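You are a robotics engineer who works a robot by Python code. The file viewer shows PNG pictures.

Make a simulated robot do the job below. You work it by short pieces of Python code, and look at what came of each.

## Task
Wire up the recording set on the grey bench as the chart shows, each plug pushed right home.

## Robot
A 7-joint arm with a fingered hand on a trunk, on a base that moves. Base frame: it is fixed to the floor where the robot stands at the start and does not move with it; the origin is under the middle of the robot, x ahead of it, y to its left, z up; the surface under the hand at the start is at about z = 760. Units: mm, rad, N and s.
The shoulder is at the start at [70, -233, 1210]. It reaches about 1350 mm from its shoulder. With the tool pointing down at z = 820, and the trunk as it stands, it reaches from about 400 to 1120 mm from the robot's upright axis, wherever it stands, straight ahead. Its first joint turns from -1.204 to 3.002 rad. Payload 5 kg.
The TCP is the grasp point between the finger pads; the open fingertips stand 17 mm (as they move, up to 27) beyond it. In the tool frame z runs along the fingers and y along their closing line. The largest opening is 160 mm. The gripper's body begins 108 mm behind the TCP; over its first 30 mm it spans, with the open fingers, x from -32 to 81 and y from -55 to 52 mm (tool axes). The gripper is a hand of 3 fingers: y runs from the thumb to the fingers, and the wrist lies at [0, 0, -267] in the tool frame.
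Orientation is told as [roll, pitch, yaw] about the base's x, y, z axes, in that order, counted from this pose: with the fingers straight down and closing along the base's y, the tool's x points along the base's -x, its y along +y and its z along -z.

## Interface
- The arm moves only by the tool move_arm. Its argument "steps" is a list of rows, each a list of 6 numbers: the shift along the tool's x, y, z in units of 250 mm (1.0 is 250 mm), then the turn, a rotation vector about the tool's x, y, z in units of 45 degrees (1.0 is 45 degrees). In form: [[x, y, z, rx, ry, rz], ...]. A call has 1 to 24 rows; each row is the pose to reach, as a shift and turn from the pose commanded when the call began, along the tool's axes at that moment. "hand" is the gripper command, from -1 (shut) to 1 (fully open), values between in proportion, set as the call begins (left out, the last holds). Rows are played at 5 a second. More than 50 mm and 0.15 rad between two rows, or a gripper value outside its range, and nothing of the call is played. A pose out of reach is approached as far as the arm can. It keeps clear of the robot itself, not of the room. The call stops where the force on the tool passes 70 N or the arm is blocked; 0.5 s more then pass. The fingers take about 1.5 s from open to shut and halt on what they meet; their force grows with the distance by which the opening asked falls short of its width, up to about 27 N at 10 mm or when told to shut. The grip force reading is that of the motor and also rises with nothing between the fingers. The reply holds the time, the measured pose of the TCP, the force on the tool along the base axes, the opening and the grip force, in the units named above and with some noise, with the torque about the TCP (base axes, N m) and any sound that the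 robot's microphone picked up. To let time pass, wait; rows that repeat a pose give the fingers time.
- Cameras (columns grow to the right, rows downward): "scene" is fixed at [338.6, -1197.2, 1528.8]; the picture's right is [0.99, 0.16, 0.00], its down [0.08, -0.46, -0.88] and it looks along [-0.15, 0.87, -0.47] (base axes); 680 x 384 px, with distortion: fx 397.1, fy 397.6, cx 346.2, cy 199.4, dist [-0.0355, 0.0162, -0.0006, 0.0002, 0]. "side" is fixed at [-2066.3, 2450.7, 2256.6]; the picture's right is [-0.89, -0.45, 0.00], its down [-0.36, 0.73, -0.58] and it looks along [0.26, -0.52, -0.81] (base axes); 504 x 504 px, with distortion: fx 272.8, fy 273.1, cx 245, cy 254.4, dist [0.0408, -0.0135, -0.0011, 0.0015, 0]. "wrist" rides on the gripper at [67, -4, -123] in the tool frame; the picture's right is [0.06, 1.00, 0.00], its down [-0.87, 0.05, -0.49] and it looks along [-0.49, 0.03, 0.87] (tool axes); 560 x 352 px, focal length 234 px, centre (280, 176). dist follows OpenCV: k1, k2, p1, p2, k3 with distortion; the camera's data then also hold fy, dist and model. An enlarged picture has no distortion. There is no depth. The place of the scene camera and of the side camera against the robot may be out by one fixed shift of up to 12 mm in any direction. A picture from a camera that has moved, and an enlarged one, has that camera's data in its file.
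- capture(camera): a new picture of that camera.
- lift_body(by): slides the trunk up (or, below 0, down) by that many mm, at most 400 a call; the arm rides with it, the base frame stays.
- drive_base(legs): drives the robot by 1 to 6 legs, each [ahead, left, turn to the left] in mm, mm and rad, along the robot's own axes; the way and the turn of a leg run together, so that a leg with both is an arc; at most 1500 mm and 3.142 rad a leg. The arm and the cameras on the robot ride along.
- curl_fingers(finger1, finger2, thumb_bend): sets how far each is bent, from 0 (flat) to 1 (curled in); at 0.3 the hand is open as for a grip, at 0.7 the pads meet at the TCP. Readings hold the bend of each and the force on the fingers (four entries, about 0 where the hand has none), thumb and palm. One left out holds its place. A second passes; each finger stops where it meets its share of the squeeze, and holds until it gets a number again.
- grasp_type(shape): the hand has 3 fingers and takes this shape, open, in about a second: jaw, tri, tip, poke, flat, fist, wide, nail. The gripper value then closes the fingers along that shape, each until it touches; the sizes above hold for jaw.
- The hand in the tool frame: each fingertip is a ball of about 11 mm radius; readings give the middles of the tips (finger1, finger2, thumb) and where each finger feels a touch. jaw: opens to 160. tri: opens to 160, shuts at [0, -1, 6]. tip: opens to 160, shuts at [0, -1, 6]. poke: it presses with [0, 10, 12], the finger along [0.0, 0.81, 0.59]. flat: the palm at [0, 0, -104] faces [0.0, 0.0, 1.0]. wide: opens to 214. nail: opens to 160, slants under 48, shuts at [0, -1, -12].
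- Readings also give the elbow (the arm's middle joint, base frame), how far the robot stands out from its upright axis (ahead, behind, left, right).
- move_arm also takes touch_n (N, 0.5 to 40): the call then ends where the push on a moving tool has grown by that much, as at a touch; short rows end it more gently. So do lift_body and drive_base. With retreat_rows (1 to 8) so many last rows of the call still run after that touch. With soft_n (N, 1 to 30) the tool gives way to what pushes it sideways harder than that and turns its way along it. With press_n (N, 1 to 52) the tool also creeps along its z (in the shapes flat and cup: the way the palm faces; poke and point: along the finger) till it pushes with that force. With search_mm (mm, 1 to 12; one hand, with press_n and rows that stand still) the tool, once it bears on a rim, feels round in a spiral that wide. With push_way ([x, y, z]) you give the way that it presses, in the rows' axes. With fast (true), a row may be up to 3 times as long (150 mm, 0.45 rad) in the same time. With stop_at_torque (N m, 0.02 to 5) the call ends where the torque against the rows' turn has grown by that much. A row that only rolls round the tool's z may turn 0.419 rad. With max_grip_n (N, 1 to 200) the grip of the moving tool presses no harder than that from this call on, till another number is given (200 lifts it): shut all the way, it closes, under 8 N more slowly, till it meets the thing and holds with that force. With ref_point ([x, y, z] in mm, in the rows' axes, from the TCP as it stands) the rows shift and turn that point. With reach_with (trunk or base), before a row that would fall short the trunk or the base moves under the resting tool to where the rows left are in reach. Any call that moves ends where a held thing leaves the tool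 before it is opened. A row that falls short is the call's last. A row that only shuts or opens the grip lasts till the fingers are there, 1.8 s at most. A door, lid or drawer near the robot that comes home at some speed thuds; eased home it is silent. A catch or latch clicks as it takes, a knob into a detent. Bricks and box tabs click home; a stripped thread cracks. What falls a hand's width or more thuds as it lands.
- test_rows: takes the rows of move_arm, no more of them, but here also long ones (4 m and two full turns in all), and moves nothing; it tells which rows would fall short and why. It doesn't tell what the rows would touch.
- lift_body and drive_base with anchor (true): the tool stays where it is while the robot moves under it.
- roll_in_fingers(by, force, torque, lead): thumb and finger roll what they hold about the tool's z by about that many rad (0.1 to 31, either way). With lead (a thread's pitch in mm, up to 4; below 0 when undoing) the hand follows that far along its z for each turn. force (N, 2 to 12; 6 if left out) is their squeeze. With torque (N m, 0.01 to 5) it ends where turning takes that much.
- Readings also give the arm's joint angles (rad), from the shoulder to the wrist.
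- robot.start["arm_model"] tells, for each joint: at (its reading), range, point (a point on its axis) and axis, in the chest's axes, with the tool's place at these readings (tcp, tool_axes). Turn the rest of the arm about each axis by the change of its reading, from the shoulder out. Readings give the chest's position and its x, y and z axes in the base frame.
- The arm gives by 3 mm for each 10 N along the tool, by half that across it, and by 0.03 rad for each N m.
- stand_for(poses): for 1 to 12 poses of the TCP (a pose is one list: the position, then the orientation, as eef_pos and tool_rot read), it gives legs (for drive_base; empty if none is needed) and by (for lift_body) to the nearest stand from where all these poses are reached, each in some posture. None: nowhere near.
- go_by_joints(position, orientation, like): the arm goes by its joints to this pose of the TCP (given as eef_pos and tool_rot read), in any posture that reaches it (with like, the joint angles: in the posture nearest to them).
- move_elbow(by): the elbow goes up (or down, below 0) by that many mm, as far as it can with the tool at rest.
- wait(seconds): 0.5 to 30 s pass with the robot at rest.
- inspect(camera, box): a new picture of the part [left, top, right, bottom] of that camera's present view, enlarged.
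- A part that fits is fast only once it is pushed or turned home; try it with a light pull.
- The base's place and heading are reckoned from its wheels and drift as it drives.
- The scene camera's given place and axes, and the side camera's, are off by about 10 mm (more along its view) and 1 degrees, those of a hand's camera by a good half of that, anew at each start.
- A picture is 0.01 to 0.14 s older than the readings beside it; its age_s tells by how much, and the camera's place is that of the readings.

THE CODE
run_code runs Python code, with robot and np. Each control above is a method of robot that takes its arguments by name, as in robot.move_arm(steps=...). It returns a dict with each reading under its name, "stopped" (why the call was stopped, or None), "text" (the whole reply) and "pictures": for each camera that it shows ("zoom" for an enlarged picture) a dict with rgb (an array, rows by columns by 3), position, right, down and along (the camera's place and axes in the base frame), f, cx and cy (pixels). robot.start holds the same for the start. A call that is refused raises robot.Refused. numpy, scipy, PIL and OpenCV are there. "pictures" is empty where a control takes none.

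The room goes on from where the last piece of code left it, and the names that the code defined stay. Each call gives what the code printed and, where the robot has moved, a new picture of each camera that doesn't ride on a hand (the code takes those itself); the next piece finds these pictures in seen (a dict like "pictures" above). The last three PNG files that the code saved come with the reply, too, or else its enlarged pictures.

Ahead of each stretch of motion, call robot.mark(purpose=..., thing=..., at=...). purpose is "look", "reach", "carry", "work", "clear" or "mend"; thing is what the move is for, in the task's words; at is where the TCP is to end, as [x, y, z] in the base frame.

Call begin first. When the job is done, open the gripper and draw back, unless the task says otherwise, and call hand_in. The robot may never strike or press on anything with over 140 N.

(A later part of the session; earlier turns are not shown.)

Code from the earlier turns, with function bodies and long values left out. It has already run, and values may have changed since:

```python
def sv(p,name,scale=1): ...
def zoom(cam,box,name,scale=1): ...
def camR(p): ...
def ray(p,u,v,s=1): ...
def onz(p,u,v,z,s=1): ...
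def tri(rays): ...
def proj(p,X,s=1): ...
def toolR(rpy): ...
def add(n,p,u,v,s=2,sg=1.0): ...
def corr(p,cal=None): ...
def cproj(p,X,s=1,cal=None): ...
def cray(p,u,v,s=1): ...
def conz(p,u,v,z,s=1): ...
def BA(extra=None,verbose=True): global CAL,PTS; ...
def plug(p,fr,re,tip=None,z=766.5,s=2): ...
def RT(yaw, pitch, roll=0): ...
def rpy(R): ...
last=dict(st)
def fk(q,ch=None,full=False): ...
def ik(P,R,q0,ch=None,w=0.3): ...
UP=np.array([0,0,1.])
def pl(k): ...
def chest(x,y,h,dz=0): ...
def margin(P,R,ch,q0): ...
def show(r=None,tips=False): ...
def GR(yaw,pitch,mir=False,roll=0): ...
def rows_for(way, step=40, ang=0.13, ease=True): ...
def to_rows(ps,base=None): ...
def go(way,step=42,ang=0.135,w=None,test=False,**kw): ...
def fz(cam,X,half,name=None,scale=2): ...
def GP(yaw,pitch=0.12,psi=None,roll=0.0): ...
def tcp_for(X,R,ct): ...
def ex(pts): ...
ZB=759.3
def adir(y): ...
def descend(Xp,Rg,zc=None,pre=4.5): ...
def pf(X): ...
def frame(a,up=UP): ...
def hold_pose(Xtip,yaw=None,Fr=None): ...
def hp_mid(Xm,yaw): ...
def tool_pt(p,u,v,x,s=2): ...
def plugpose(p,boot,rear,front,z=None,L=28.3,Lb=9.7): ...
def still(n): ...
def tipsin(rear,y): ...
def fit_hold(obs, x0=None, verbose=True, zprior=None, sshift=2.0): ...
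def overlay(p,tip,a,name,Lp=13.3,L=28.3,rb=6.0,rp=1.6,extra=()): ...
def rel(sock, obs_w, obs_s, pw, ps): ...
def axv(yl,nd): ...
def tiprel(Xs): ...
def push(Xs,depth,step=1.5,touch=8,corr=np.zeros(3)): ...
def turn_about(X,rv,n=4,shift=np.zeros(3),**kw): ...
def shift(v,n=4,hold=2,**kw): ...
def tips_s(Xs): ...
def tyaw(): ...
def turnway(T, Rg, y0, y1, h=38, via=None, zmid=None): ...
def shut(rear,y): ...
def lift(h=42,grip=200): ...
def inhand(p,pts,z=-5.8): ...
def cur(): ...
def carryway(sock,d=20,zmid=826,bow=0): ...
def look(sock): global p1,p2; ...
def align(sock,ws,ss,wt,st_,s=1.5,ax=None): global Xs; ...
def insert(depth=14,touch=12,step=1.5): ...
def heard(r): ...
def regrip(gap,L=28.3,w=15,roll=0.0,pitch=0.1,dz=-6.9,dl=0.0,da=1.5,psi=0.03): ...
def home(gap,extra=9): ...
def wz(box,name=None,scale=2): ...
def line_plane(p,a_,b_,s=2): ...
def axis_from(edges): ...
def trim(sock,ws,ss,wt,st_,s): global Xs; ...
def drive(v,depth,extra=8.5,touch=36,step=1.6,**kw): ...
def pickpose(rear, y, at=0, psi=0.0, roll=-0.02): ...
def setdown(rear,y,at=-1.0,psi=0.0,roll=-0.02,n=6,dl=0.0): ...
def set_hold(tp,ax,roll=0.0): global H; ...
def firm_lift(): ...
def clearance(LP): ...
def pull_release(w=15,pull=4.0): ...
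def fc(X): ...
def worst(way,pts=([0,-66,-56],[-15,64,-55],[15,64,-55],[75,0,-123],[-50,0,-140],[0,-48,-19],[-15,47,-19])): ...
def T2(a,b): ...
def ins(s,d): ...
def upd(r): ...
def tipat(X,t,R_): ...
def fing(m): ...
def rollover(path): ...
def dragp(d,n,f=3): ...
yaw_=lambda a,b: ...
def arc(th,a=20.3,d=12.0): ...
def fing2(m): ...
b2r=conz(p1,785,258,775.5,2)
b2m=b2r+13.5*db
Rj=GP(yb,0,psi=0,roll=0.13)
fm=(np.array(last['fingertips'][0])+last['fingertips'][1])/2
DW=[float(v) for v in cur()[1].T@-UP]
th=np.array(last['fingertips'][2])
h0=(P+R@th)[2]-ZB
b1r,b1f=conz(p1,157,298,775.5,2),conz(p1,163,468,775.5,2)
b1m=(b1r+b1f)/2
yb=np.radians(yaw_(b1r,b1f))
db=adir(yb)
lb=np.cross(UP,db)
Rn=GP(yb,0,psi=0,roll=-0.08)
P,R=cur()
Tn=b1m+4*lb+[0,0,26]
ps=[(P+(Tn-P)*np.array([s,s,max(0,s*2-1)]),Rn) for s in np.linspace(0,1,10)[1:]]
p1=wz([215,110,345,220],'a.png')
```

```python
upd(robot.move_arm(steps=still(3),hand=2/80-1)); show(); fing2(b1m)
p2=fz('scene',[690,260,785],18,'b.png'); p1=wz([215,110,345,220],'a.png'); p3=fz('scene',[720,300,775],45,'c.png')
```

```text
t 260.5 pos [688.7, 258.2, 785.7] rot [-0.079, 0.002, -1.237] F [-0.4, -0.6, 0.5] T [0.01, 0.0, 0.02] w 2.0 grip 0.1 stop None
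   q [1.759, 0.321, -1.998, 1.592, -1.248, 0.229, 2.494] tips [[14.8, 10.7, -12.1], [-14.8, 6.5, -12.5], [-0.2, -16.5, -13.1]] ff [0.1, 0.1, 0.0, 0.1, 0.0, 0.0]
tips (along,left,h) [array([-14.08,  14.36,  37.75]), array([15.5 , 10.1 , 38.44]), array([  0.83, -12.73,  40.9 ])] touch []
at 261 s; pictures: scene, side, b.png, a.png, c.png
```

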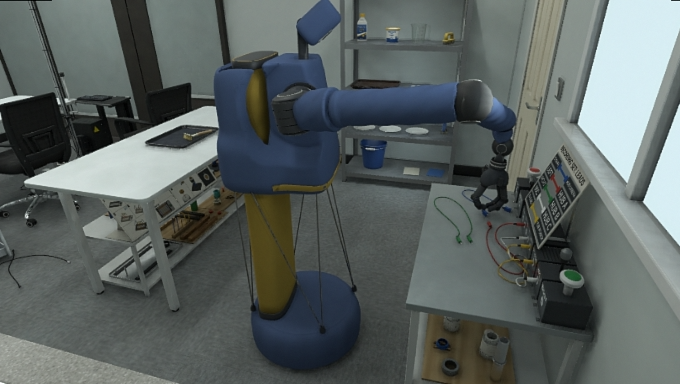

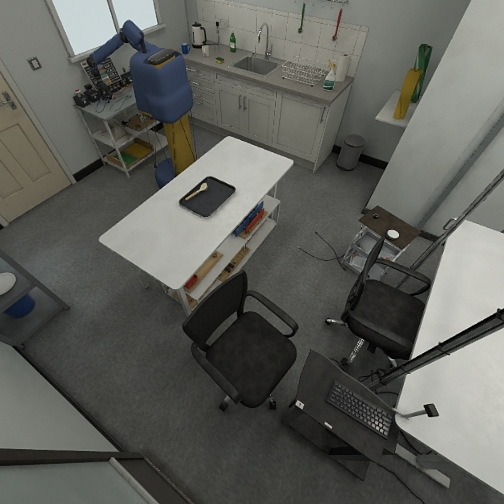

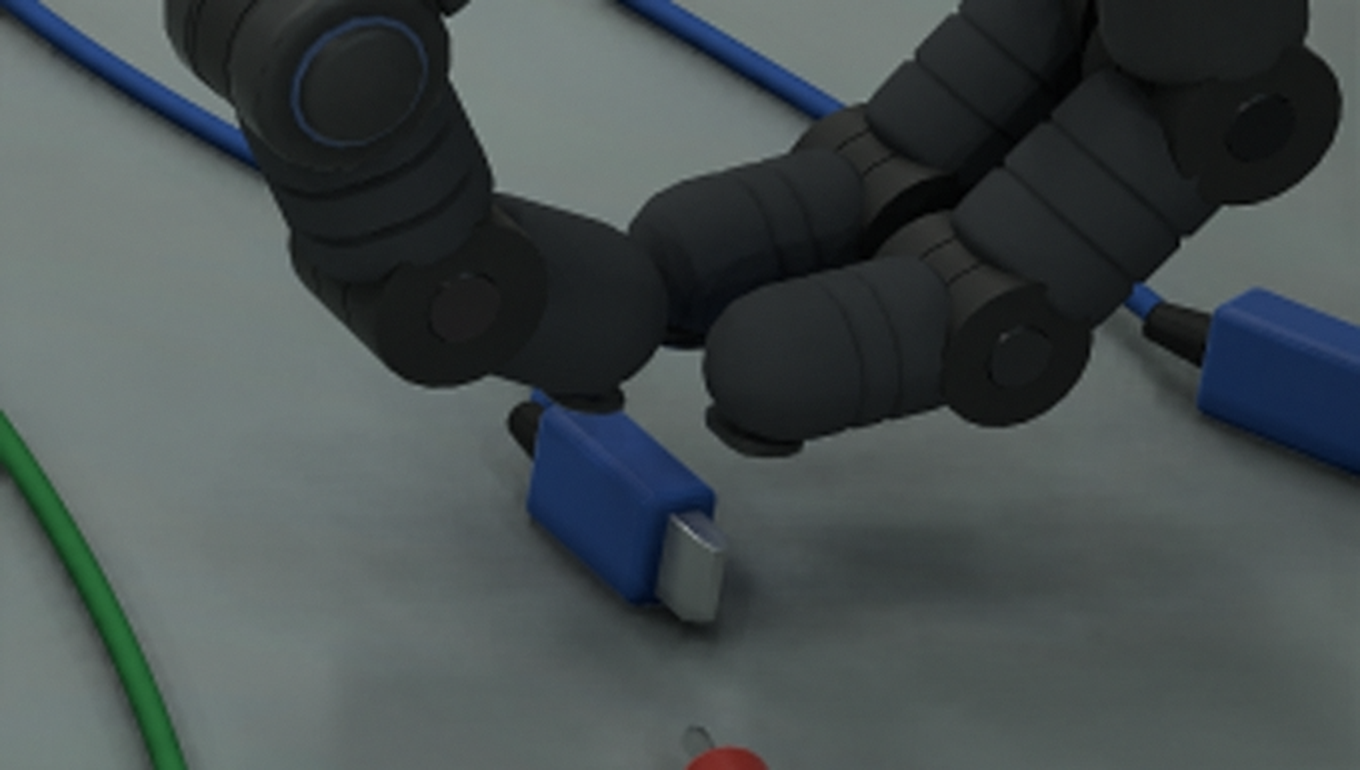

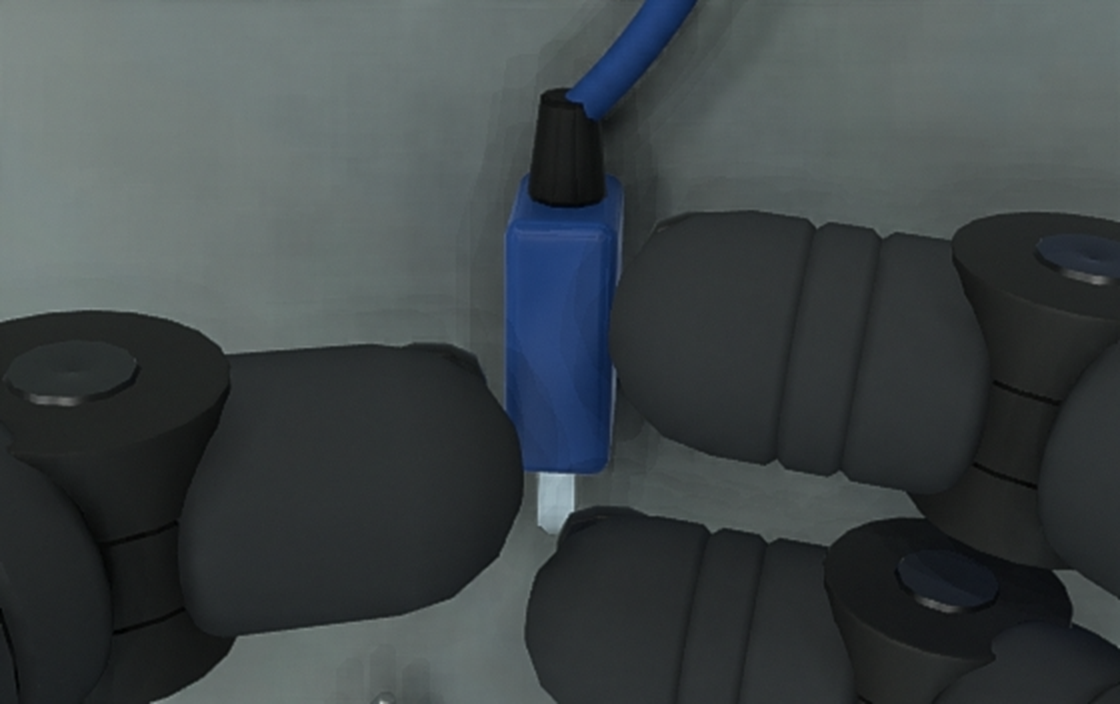

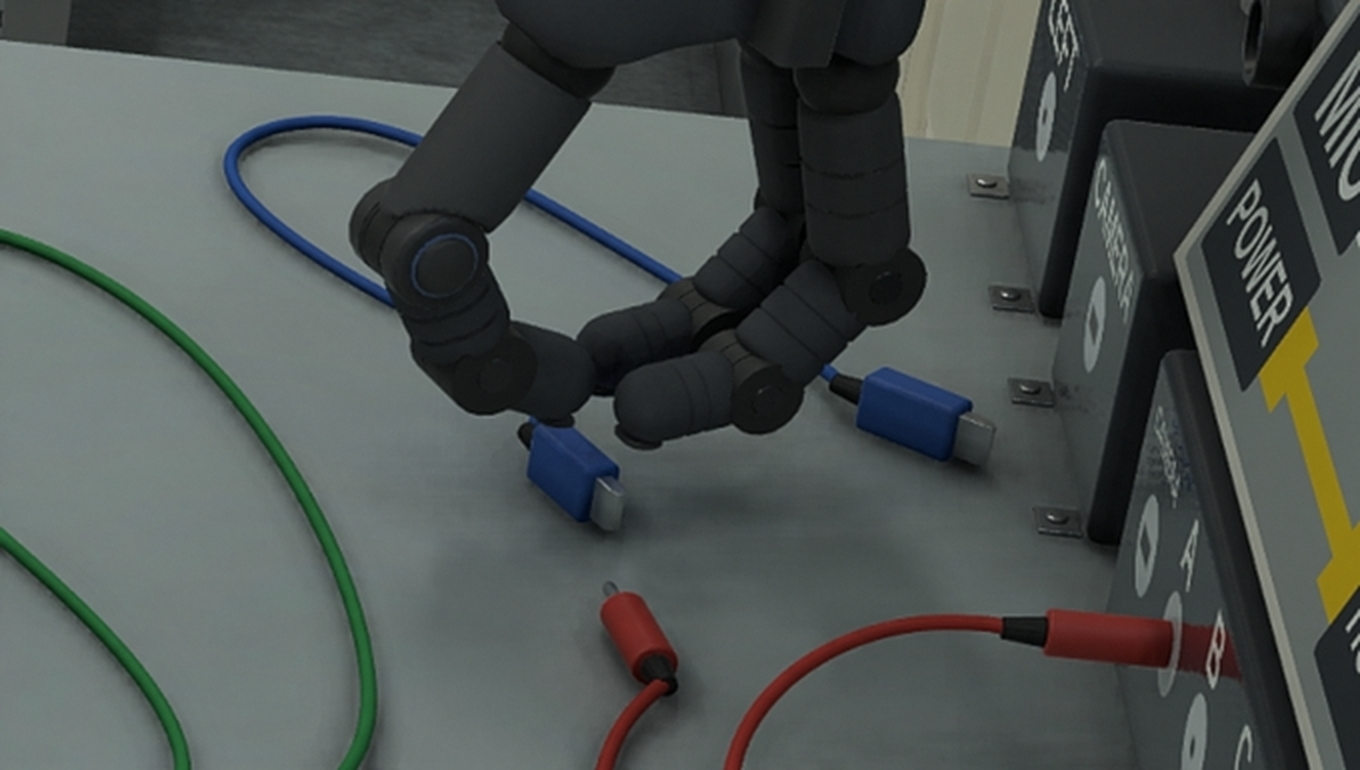

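```python
b1r,b1f=conz(p1,560,228,776,2),conz(p1,556,470,776,2); b1m=(b1r+b1f)/2; b1m[2]=ZB; print(b1m,yaw_(b1r,b1f)); fing2(b1m)
P,R=cur(); th=np.array(last['fingertips'][2])
go([tipat(b1m-8.0*lb-4*db+[0,0,34],th,R),tipat(b1m-8.0*lb-5*db+[0,0,29],th,R)],step=5); fing2(b1m)
DW=[float(v) for v in cur()[1].T@-UP]
upd(robot.move_arm(steps=still(4),press_n=3,push_way=DW)); show(); fing2(b1m)
p2=fz('scene',[685,260,778],18,'b.png'); p1=wz([215,110,345,220],'a.png')
```

```text
[683.97 261.53 759.3 ] -68.08235875547884
tips (along,left,h) [array([-14.1 ,  14.22,  37.75]), array([15.49,  9.96, 38.44]), array([  0.81, -12.87,  40.9 ])] touch []
t 261.8 pos [692.2, 264.2, 773.3] rot [-0.079, 0.002, -1.237] F [-0.2, 0.5, -0.8] T [-0.02, -0.01, 0.02] w 0.0 grip 27.2 stop None
   q [1.742, 0.307, -2.0, 1.573, -1.243, 0.22, 2.491] tips [[15.2, 3.4, -14.0], [-14.5, 3.3, -14.2], [0.2, -5.4, -15.8]] ff [0.0, 0.0, 0.0, 0.1, 0.1, 0.0]
tips (along,left,h) [array([-19.42,  12.78,  27.65]), array([10.27, 12.57, 27.81]), array([-4.46,  4.09, 30.12])] touch []
t 262.8 pos [692.1, 264.5, 772.7] rot [-0.079, 0.002, -1.237] F [-0.7, 0.6, 4.2] T [-0.01, -0.03, 0.01] w 0.0 grip 26.7 stop None
   q [1.74, 0.307, -2.0, 1.571, -1.243, 0.22, 2.491] tips [[15.2, 3.4, -14.0], [-14.5, 3.3, -14.2], [0.2, -5.4, -15.8]] ff [0.0, 0.0, 0.0, 0.0, 0.0, 0.0]
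tips (along,left,h) [array([-19.41,  13.16,  26.86]), array([10.29, 12.98, 27.02]), array([-4.43,  4.48, 29.32])] touch []
at 263 s; pictures: scene, side, b.png, a.png
```

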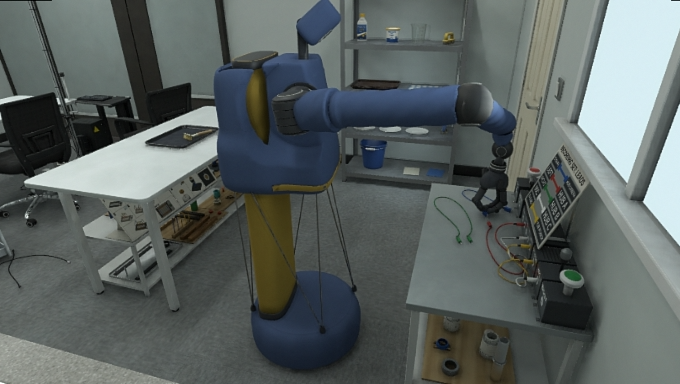

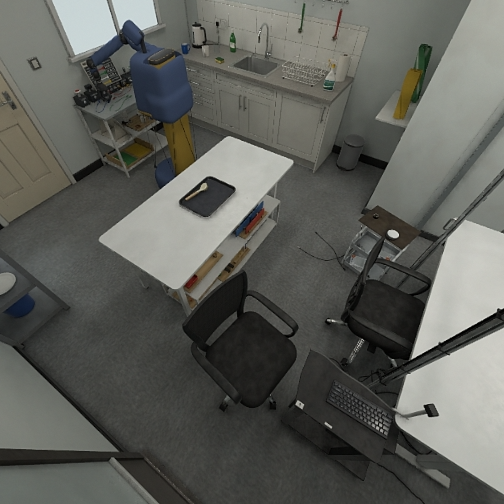

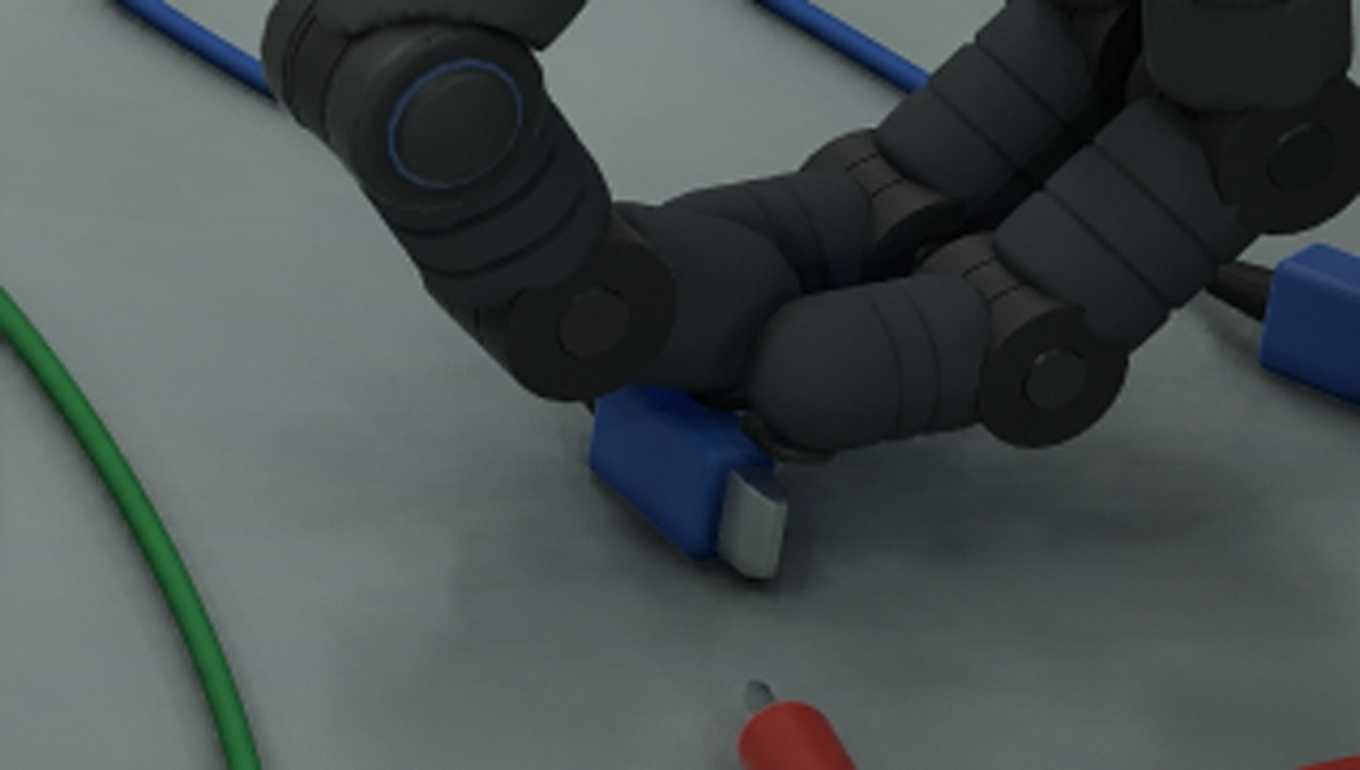

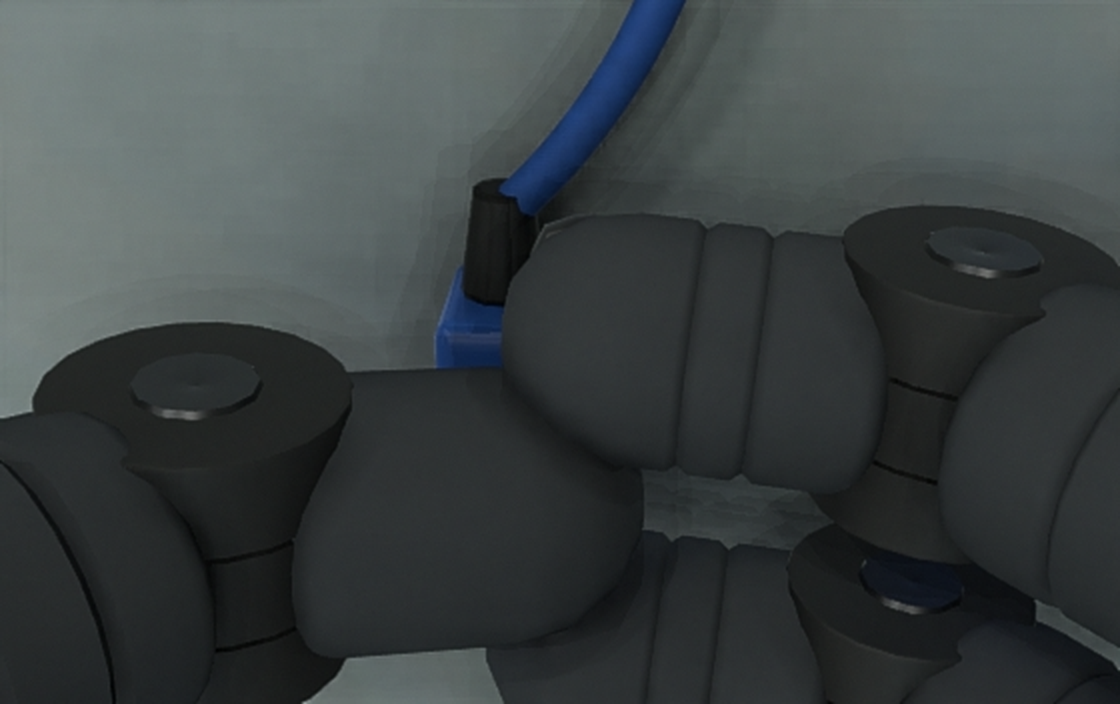

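```python
P,R=cur(); Rn=GP(np.radians(-68.5),0,psi=0,roll=-0.13); yb=np.radians(-68.5); db=adir(yb); lb=np.cross(UP,db)
Tn=tipat(b1m-8.0*lb-4*db+[0,0,33],[0,-14,-13.3],Rn)[0]
upd(robot.move_arm(steps=to_rows([(P+[0,0,3],R),(Tn,Rn),(Tn,Rn)]),hand=-0.943)); show()
upd(robot.wait(seconds=0.5)); show(); fing2(b1m)
p2=fz('scene',[685,260,778],18,'b.png'); p1=wz([215,110,345,220],'a.png')
```

```text
t 263.8 pos [687.9, 262.2, 774.8] rot [-0.13, -0.002, -1.197] F [-0.5, 0.0, 0.1] T [-0.01, 0.03, 0.0] w 3.4 grip 0.1 stop None
   q [1.745, 0.286, -2.009, 1.539, -1.276, 0.274, 2.429] tips [[15.0, 12.1, -12.1], [-15.2, 12.4, -12.3], [-0.4, -13.4, -13.3]] ff [0.0, 0.0, 0.0, 0.0, 0.0, 0.0]
t 264.3 pos [687.9, 262.5, 774.8] rot [-0.13, -0.002, -1.197] F [-0.3, 1.0, 0.2] T [0.02, -0.01, 0.05] w 3.1 grip 0.2 stop None
   q [1.745, 0.284, -2.009, 1.539, -1.276, 0.274, 2.429] tips [[14.8, 13.1, -11.7], [-15.2, 12.4, -12.3], [-0.4, -13.4, -13.3]] ff [0.0, 0.0, 0.0, 0.1, 0.0, 0.0]
tips (along,left,h) [array([-18.89,  18.49,  25.71]), array([11.11, 17.85, 26.4 ]), array([-3.7 , -7.59, 30.76])] touch []
at 264 s; pictures: scene, side, b.png, a.png
```

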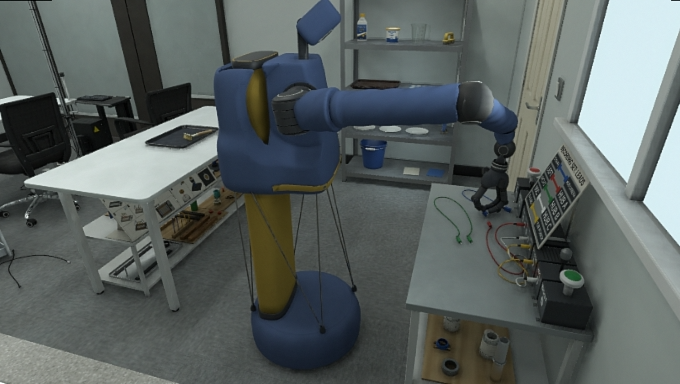

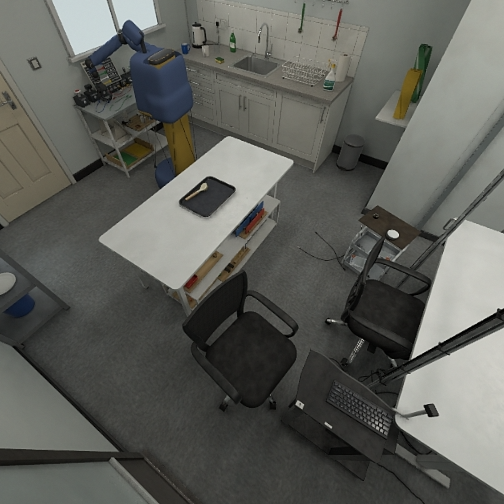

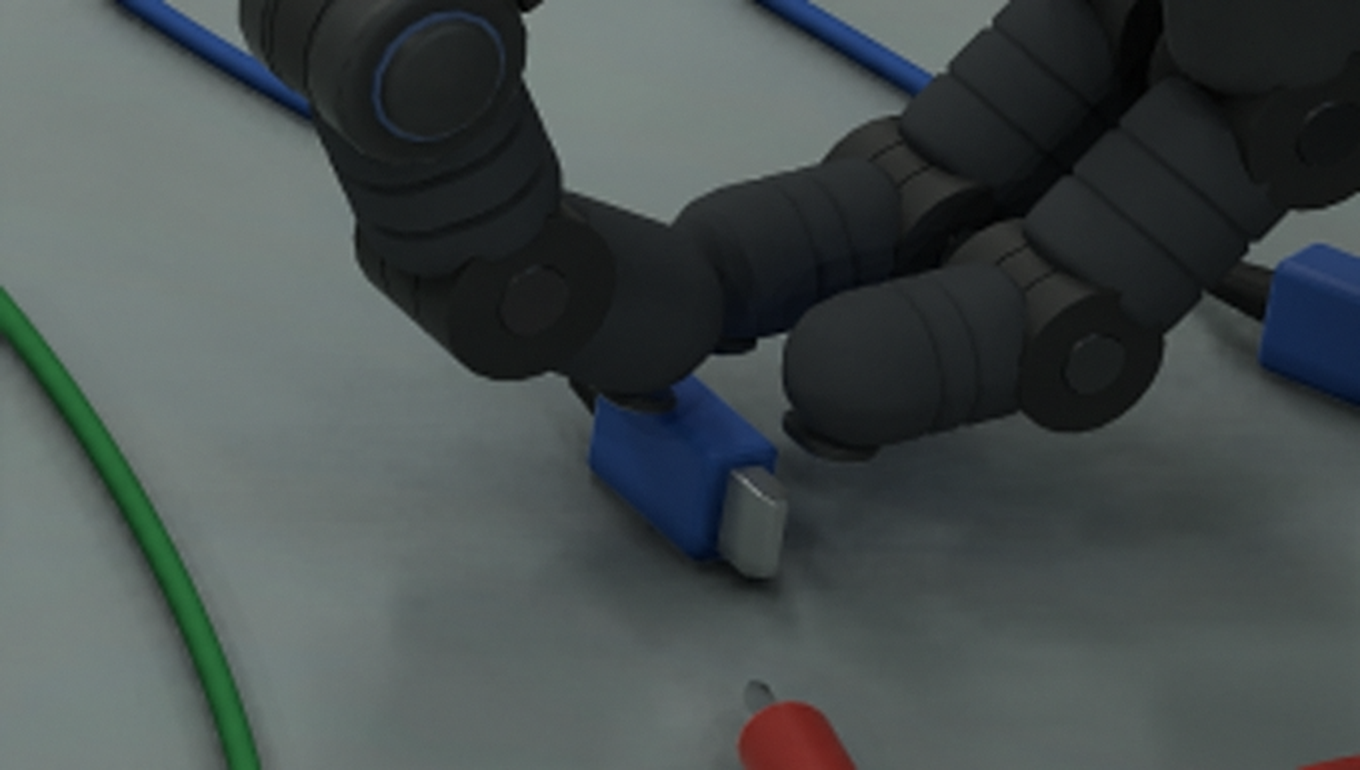

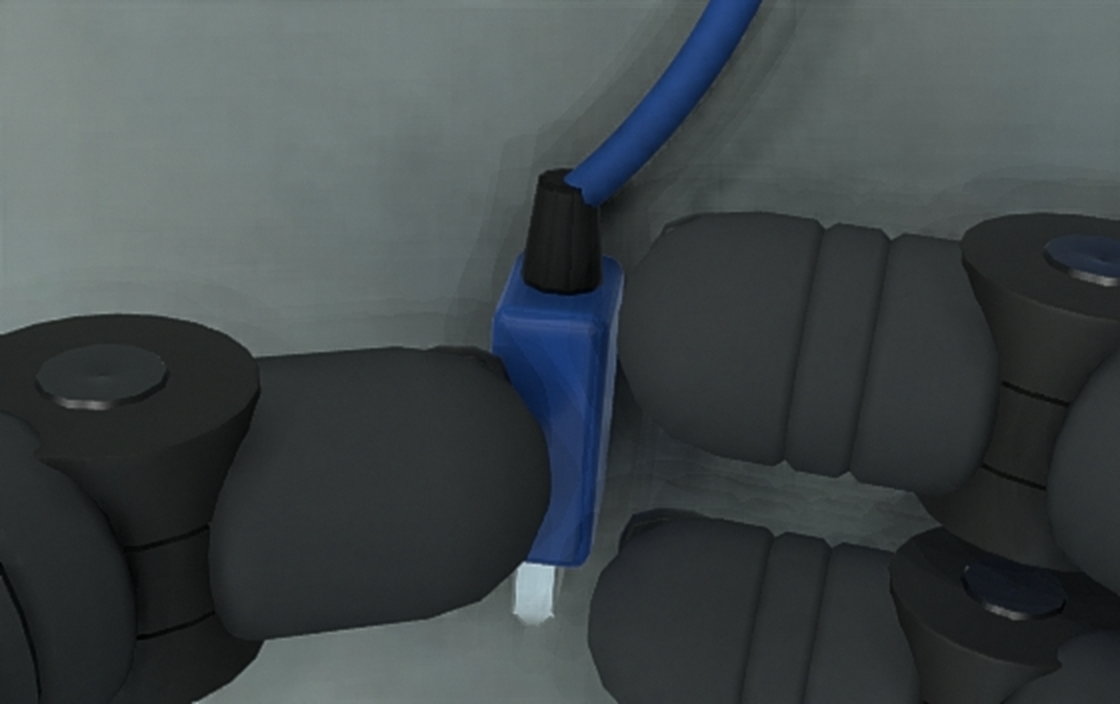

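```python
P,R=cur(); DW=[float(v) for v in R.T@-UP]
Q=P+1.5*lb+[0,0,-2.2]
ps=[(Q,R)]*4+[(Q-d*lb,R) for d in (2,4,6,8,10,12)]
upd(robot.move_arm(steps=to_rows(ps),press_n=3,push_way=DW)); show(); fing2(b1m)
p2=fz('scene',[680,258,778],18,'b.png'); p1=wz([215,110,345,220],'a.png')
```

```text
t 266.8 pos [678.1, 258.1, 773.6] rot [-0.13, -0.002, -1.197] F [0.4, 0.7, 0.3] T [0.0, -0.03, 0.02] w 4.1 grip 0.1 stop None
   q [1.742, 0.3, -2.004, 1.567, -1.276, 0.26, 2.443] tips [[14.8, 13.1, -11.7], [-15.2, 12.4, -12.3], [-0.2, -15.7, -11.8]] ff [0.0, 0.1, 0.0, 0.1, 0.0, 0.1]
tips (along,left,h) [array([-19.07,   7.76,  23.8 ]), array([10.93,  7.12, 24.51]), array([ -4.1 , -20.79,  27.69])] touch []
at 267 s; pictures: scene, side, b.png, a.png
```

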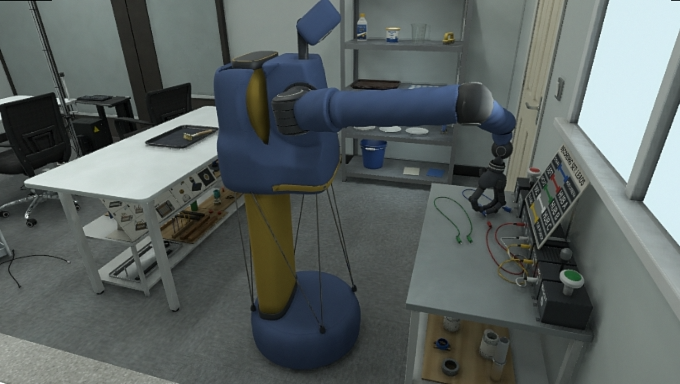

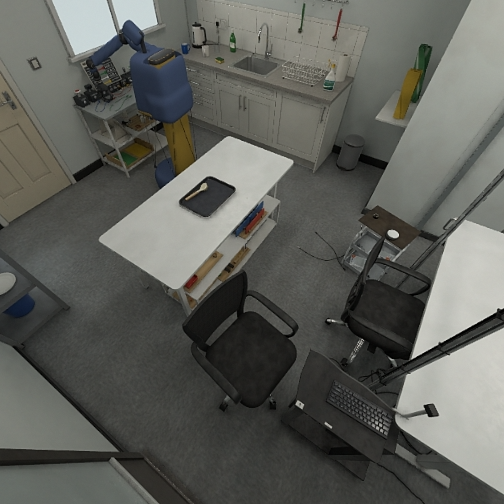

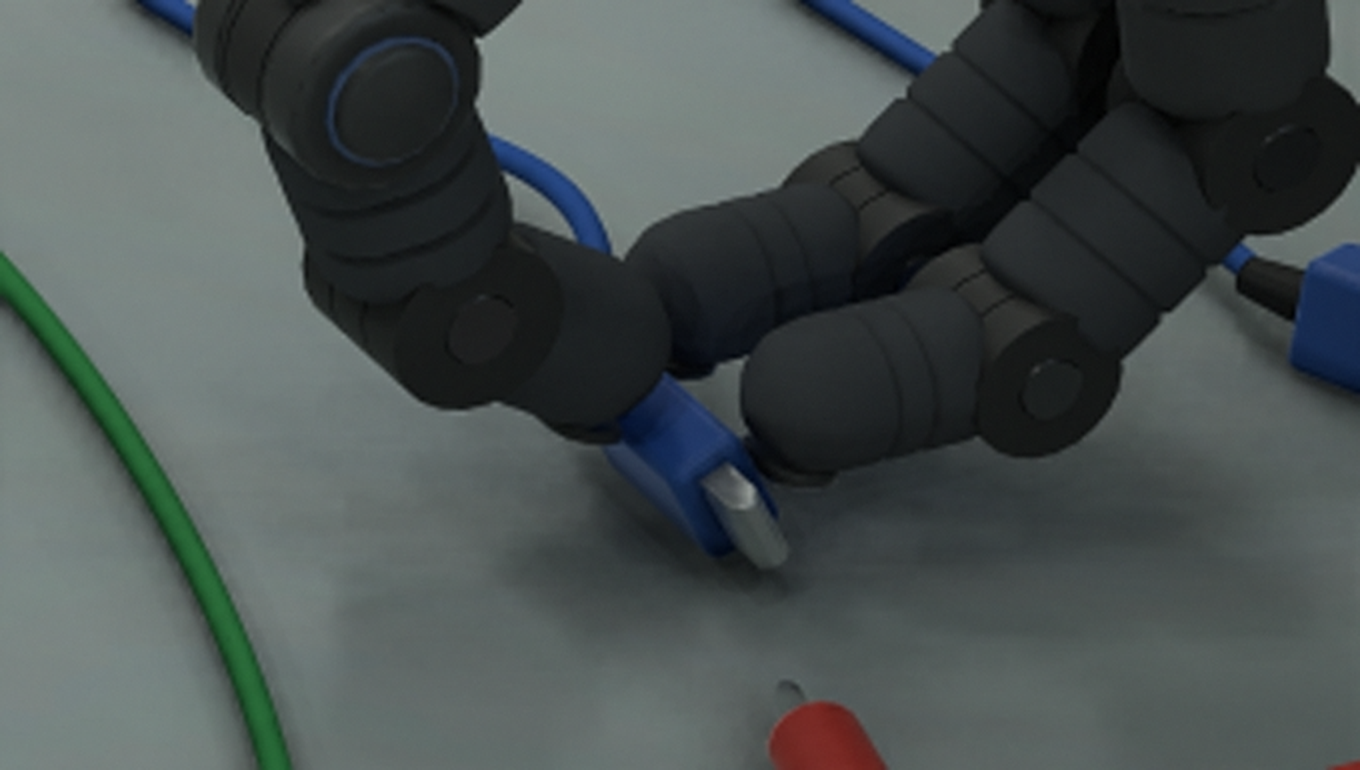

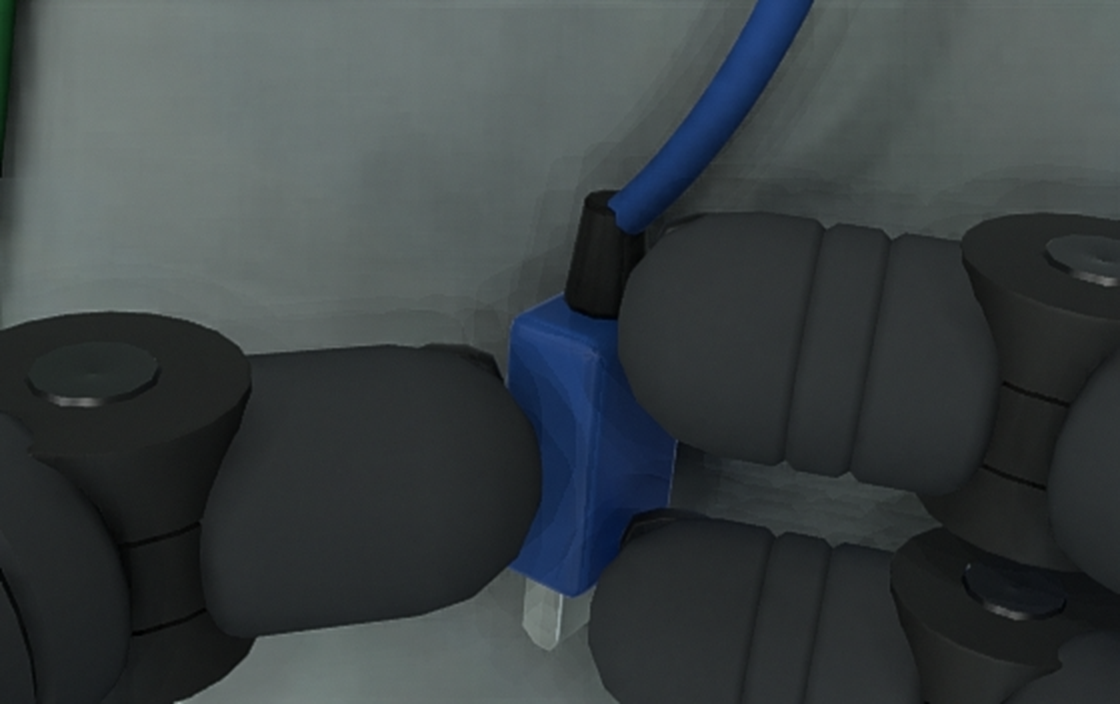

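```python
P,R=cur()
ps=[(P-d*lb+[0,0,h],R) for d,h in [(1.5,0.2),(3,0.2),(4.5,0),(6,-0.4),(7.5,-0.9),(9,-1.5),(10.3,-2.2)]]
upd(robot.move_arm(steps=to_rows(ps),touch_n=8)); show(); fing2(b1m)
p2=fz('scene',[675,256,778],18,'b.png'); p1=wz([215,110,345,220],'a.png')
```

```text
t 268.9 pos [668.1, 255.5, 770.8] rot [-0.13, -0.002, -1.197] F [0.5, -0.5, 0.5] T [0.03, 0.0, 0.01] w 4.7 grip 0.0 stop None
   q [1.772, 0.297, -2.058, 1.606, -1.22, 0.276, 2.478] tips [[14.8, 13.1, -11.7], [-15.1, 13.2, -11.7], [0.6, -14.8, -13.7]] ff [0.3, 0.3, 0.0, 0.0, 0.3, 0.1]
tips (along,left,h) [array([-19.78,  -3.02,  21.82]), array([10.12, -2.93, 21.82]), array([ -5.59, -30.42,  27.45])] touch []
at 269 s; pictures: scene, side, b.png, a.png
```

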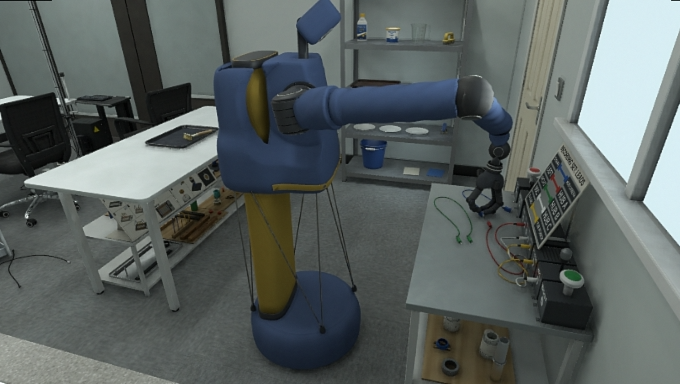

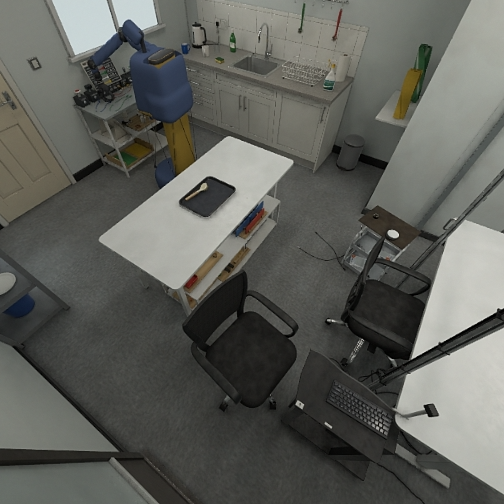

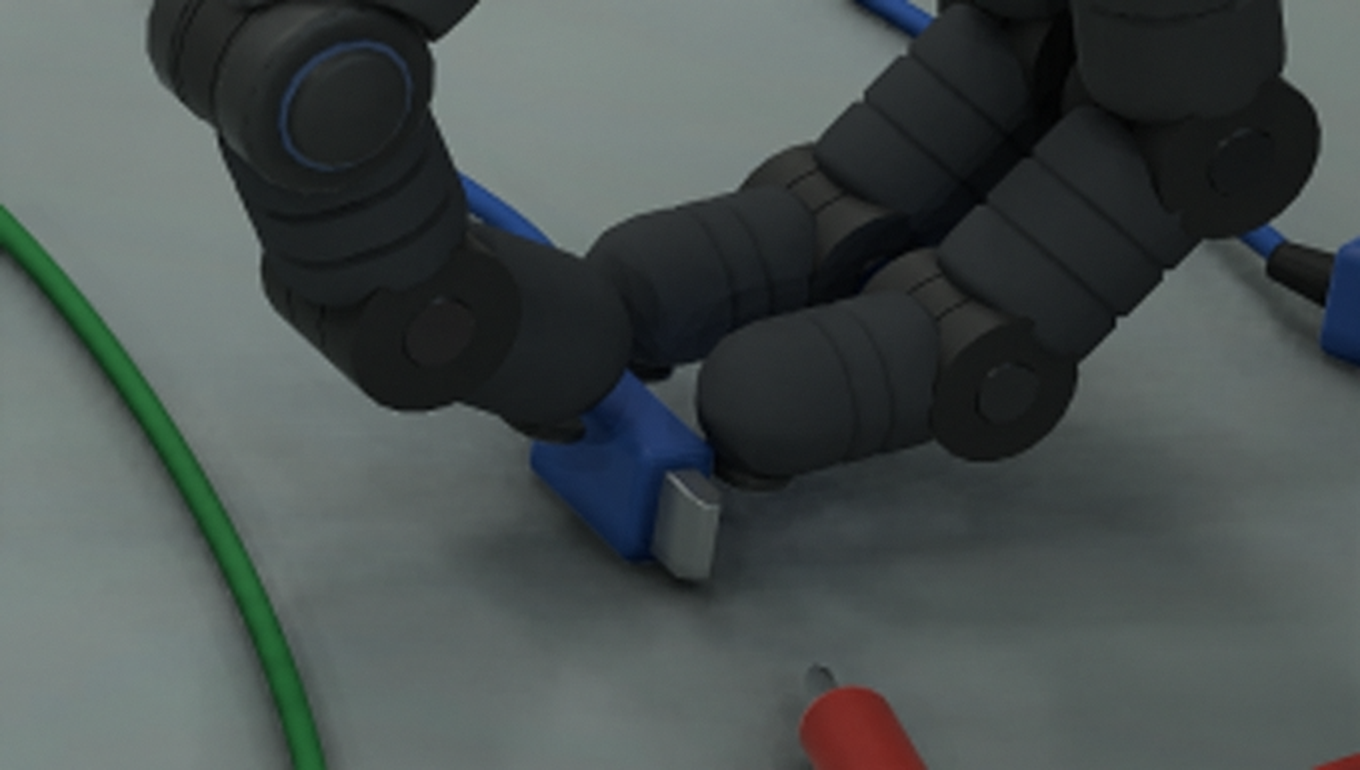

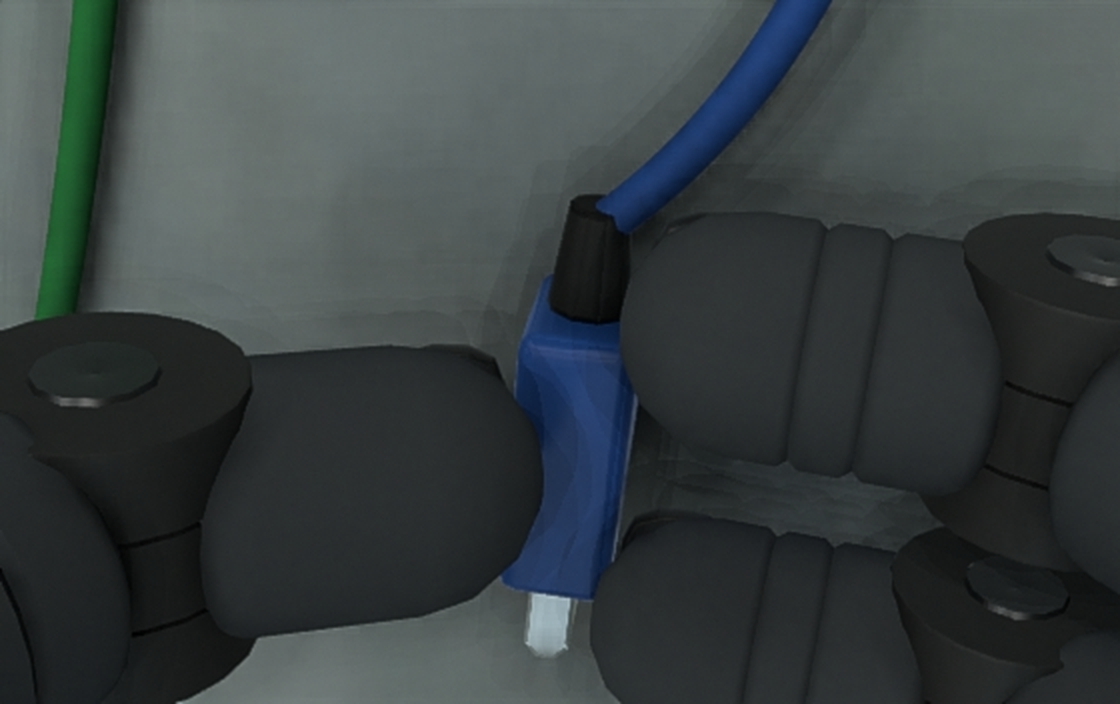

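```python
b1r,b1f=conz(p1,571,345,776,2),conz(p1,548,592,776,2); b1m=(b1r+b1f)/2; b1m[2]=ZB; print(b1m,yaw_(b1r,b1f))
yb=np.radians(yaw_(b1r,b1f)); db=adir(yb); lb=np.cross(UP,db); fing2(b1m)
P,R=cur(); th=np.array([0,-14.8,-13.2]); Rn=GP(yb,0,psi=0,roll=-0.2)
go([(P+[0,0,2.5]+1*lb,R),tipat(b1m-6.0*lb-4*db+[0,0,30],th,Rn)],step=3,ang=0.04); fing2(b1m)
DW=[float(v) for v in cur()[1].T@-UP]
upd(robot.move_arm(steps=still(4),press_n=5,push_way=DW)); show(); fing2(b1m)
p2=fz('scene',[672,256,778],18,'b.png'); p1=wz([215,110,345,220],'a.png')
```

```text
[666.76 255.35 759.3 ] -69.38900010440622
tips (along,left,h) [array([-19.46,  14.95,  21.82]), array([10.44, 15.51, 21.82]), array([ -4.85, -12.23,  27.45])] touch []
t 269.8 pos [673.9, 256.0, 773.8] rot [-0.198, 0.0, -1.209] F [0.2, 0.0, 0.2] T [0.0, 0.01, 0.01] w 4.7 grip 0.0 stop None
   q [1.766, 0.262, -2.066, 1.531, -1.264, 0.354, 2.442] tips [[14.8, 13.1, -11.7], [-15.1, 13.2, -11.7], [0.6, -14.8, -13.7]] ff [0.0, 0.0, 0.0, 0.0, 0.3, 0.0]
tips (along,left,h) [array([-17.72,  21.38,  23.63]), array([12.18, 21.53, 23.59]), array([-3.47, -5.55, 31.1 ])] touch []
t 270.8 pos [673.8, 256.5, 771.9] rot [-0.197, -0.002, -1.209] F [-0.9, 0.0, 4.2] T [-0.04, 0.0, 0.0] w 5.2 grip 0.1 stop None
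   q [1.763, 0.26, -2.066, 1.527, -1.264, 0.349, 2.442] tips [[14.8, 13.1, -11.7], [-15.1, 13.2, -11.7], [0.6, -14.8, -13.7]] ff [0.2, 1.4, 0.0, 0.1, 3.5, 0.0]
tips (along,left,h) [array([-17.93,  21.51,  21.17]), array([11.97, 21.64, 21.21]), array([-3.71, -5.44, 28.62])] touch [None, array([10.69, 12.64, 16.98]), array([-0.4 ,  1.94, 18.08])]
at 271 s; pictures: scene, side, b.png, a.png
```

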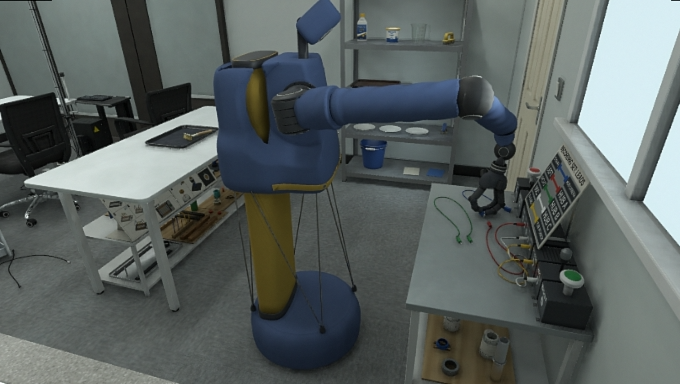

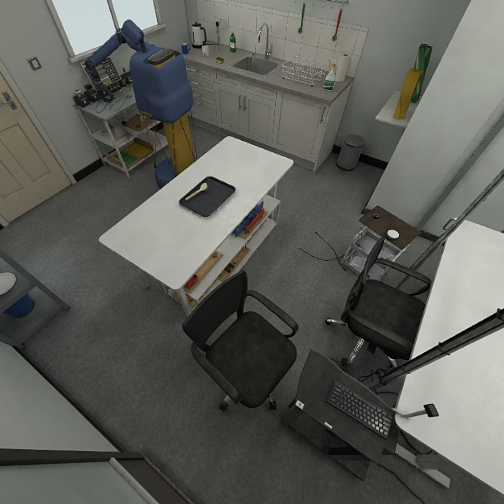

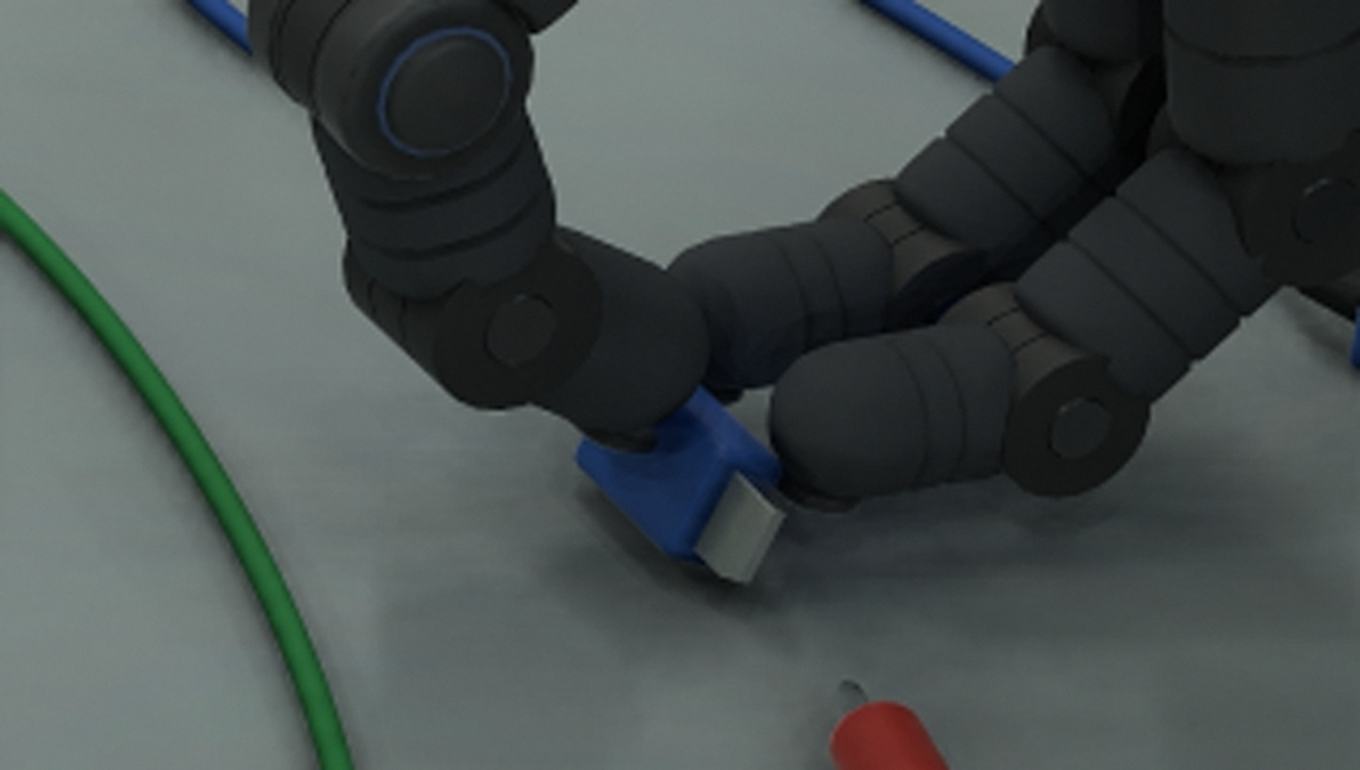

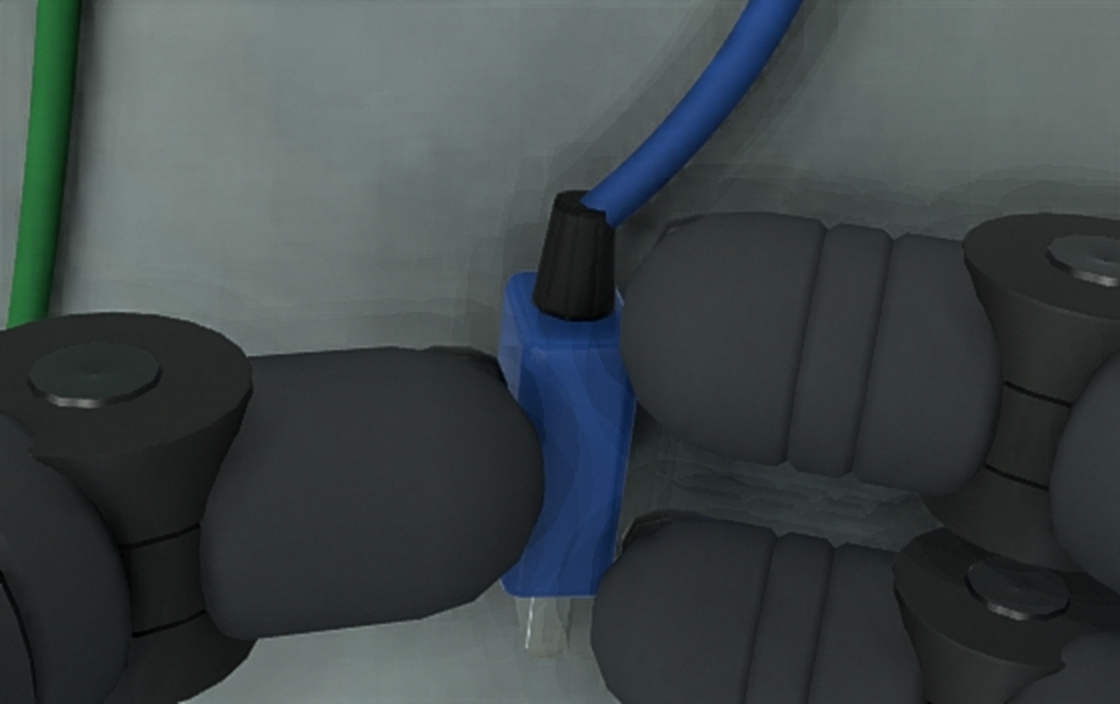

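```python
P,R=cur()
ps=[(P+d*lb+[0,0,h],R) for d,h in [(1,-0.3),(2.1,-0.6),(3,-1.0),(3.9,-1.5),(4.7,-2.0),(5.5,-2.5),(6.3,-3.0),(7.2,-3.4),(8.2,-3.8),(9.2,-4.2),(10,-4.5),(10,-4.5)]]
upd(robot.move_arm(steps=to_rows(ps),press_n=5,push_way=DW)); show(); fing2(b1m)
p2=fz('scene',[678,258,778],18,'b.png'); p1=wz([215,110,345,220],'a.png')
```

```text
t 273.7 pos [683.0, 258.5, 769.4] rot [-0.199, -0.002, -1.212] F [-3.4, -0.1, 6.5] T [-0.09, 0.04, -0.05] w 5.1 grip 0.1 stop None
   q [1.758, 0.244, -2.068, 1.492, -1.269, 0.36, 2.424] tips [[14.8, 13.1, -11.7], [-14.9, 11.8, -11.6], [0.2, -15.8, -11.8]] ff [2.1, 2.3, 0.0, 0.0, 9.1, 0.1]
tips (along,left,h) [array([-17.06,  31.19,  19.65]), array([12.64, 29.87, 19.88]), array([-2.5 ,  2.87, 25.51])] touch [array([-12.05,  22.88,  12.88]), array([ 9.55, 22.06, 13.5 ]), array([ 3.03,  8.14, 12.73])]
at 274 s; pictures: scene, side, b.png, a.png
```

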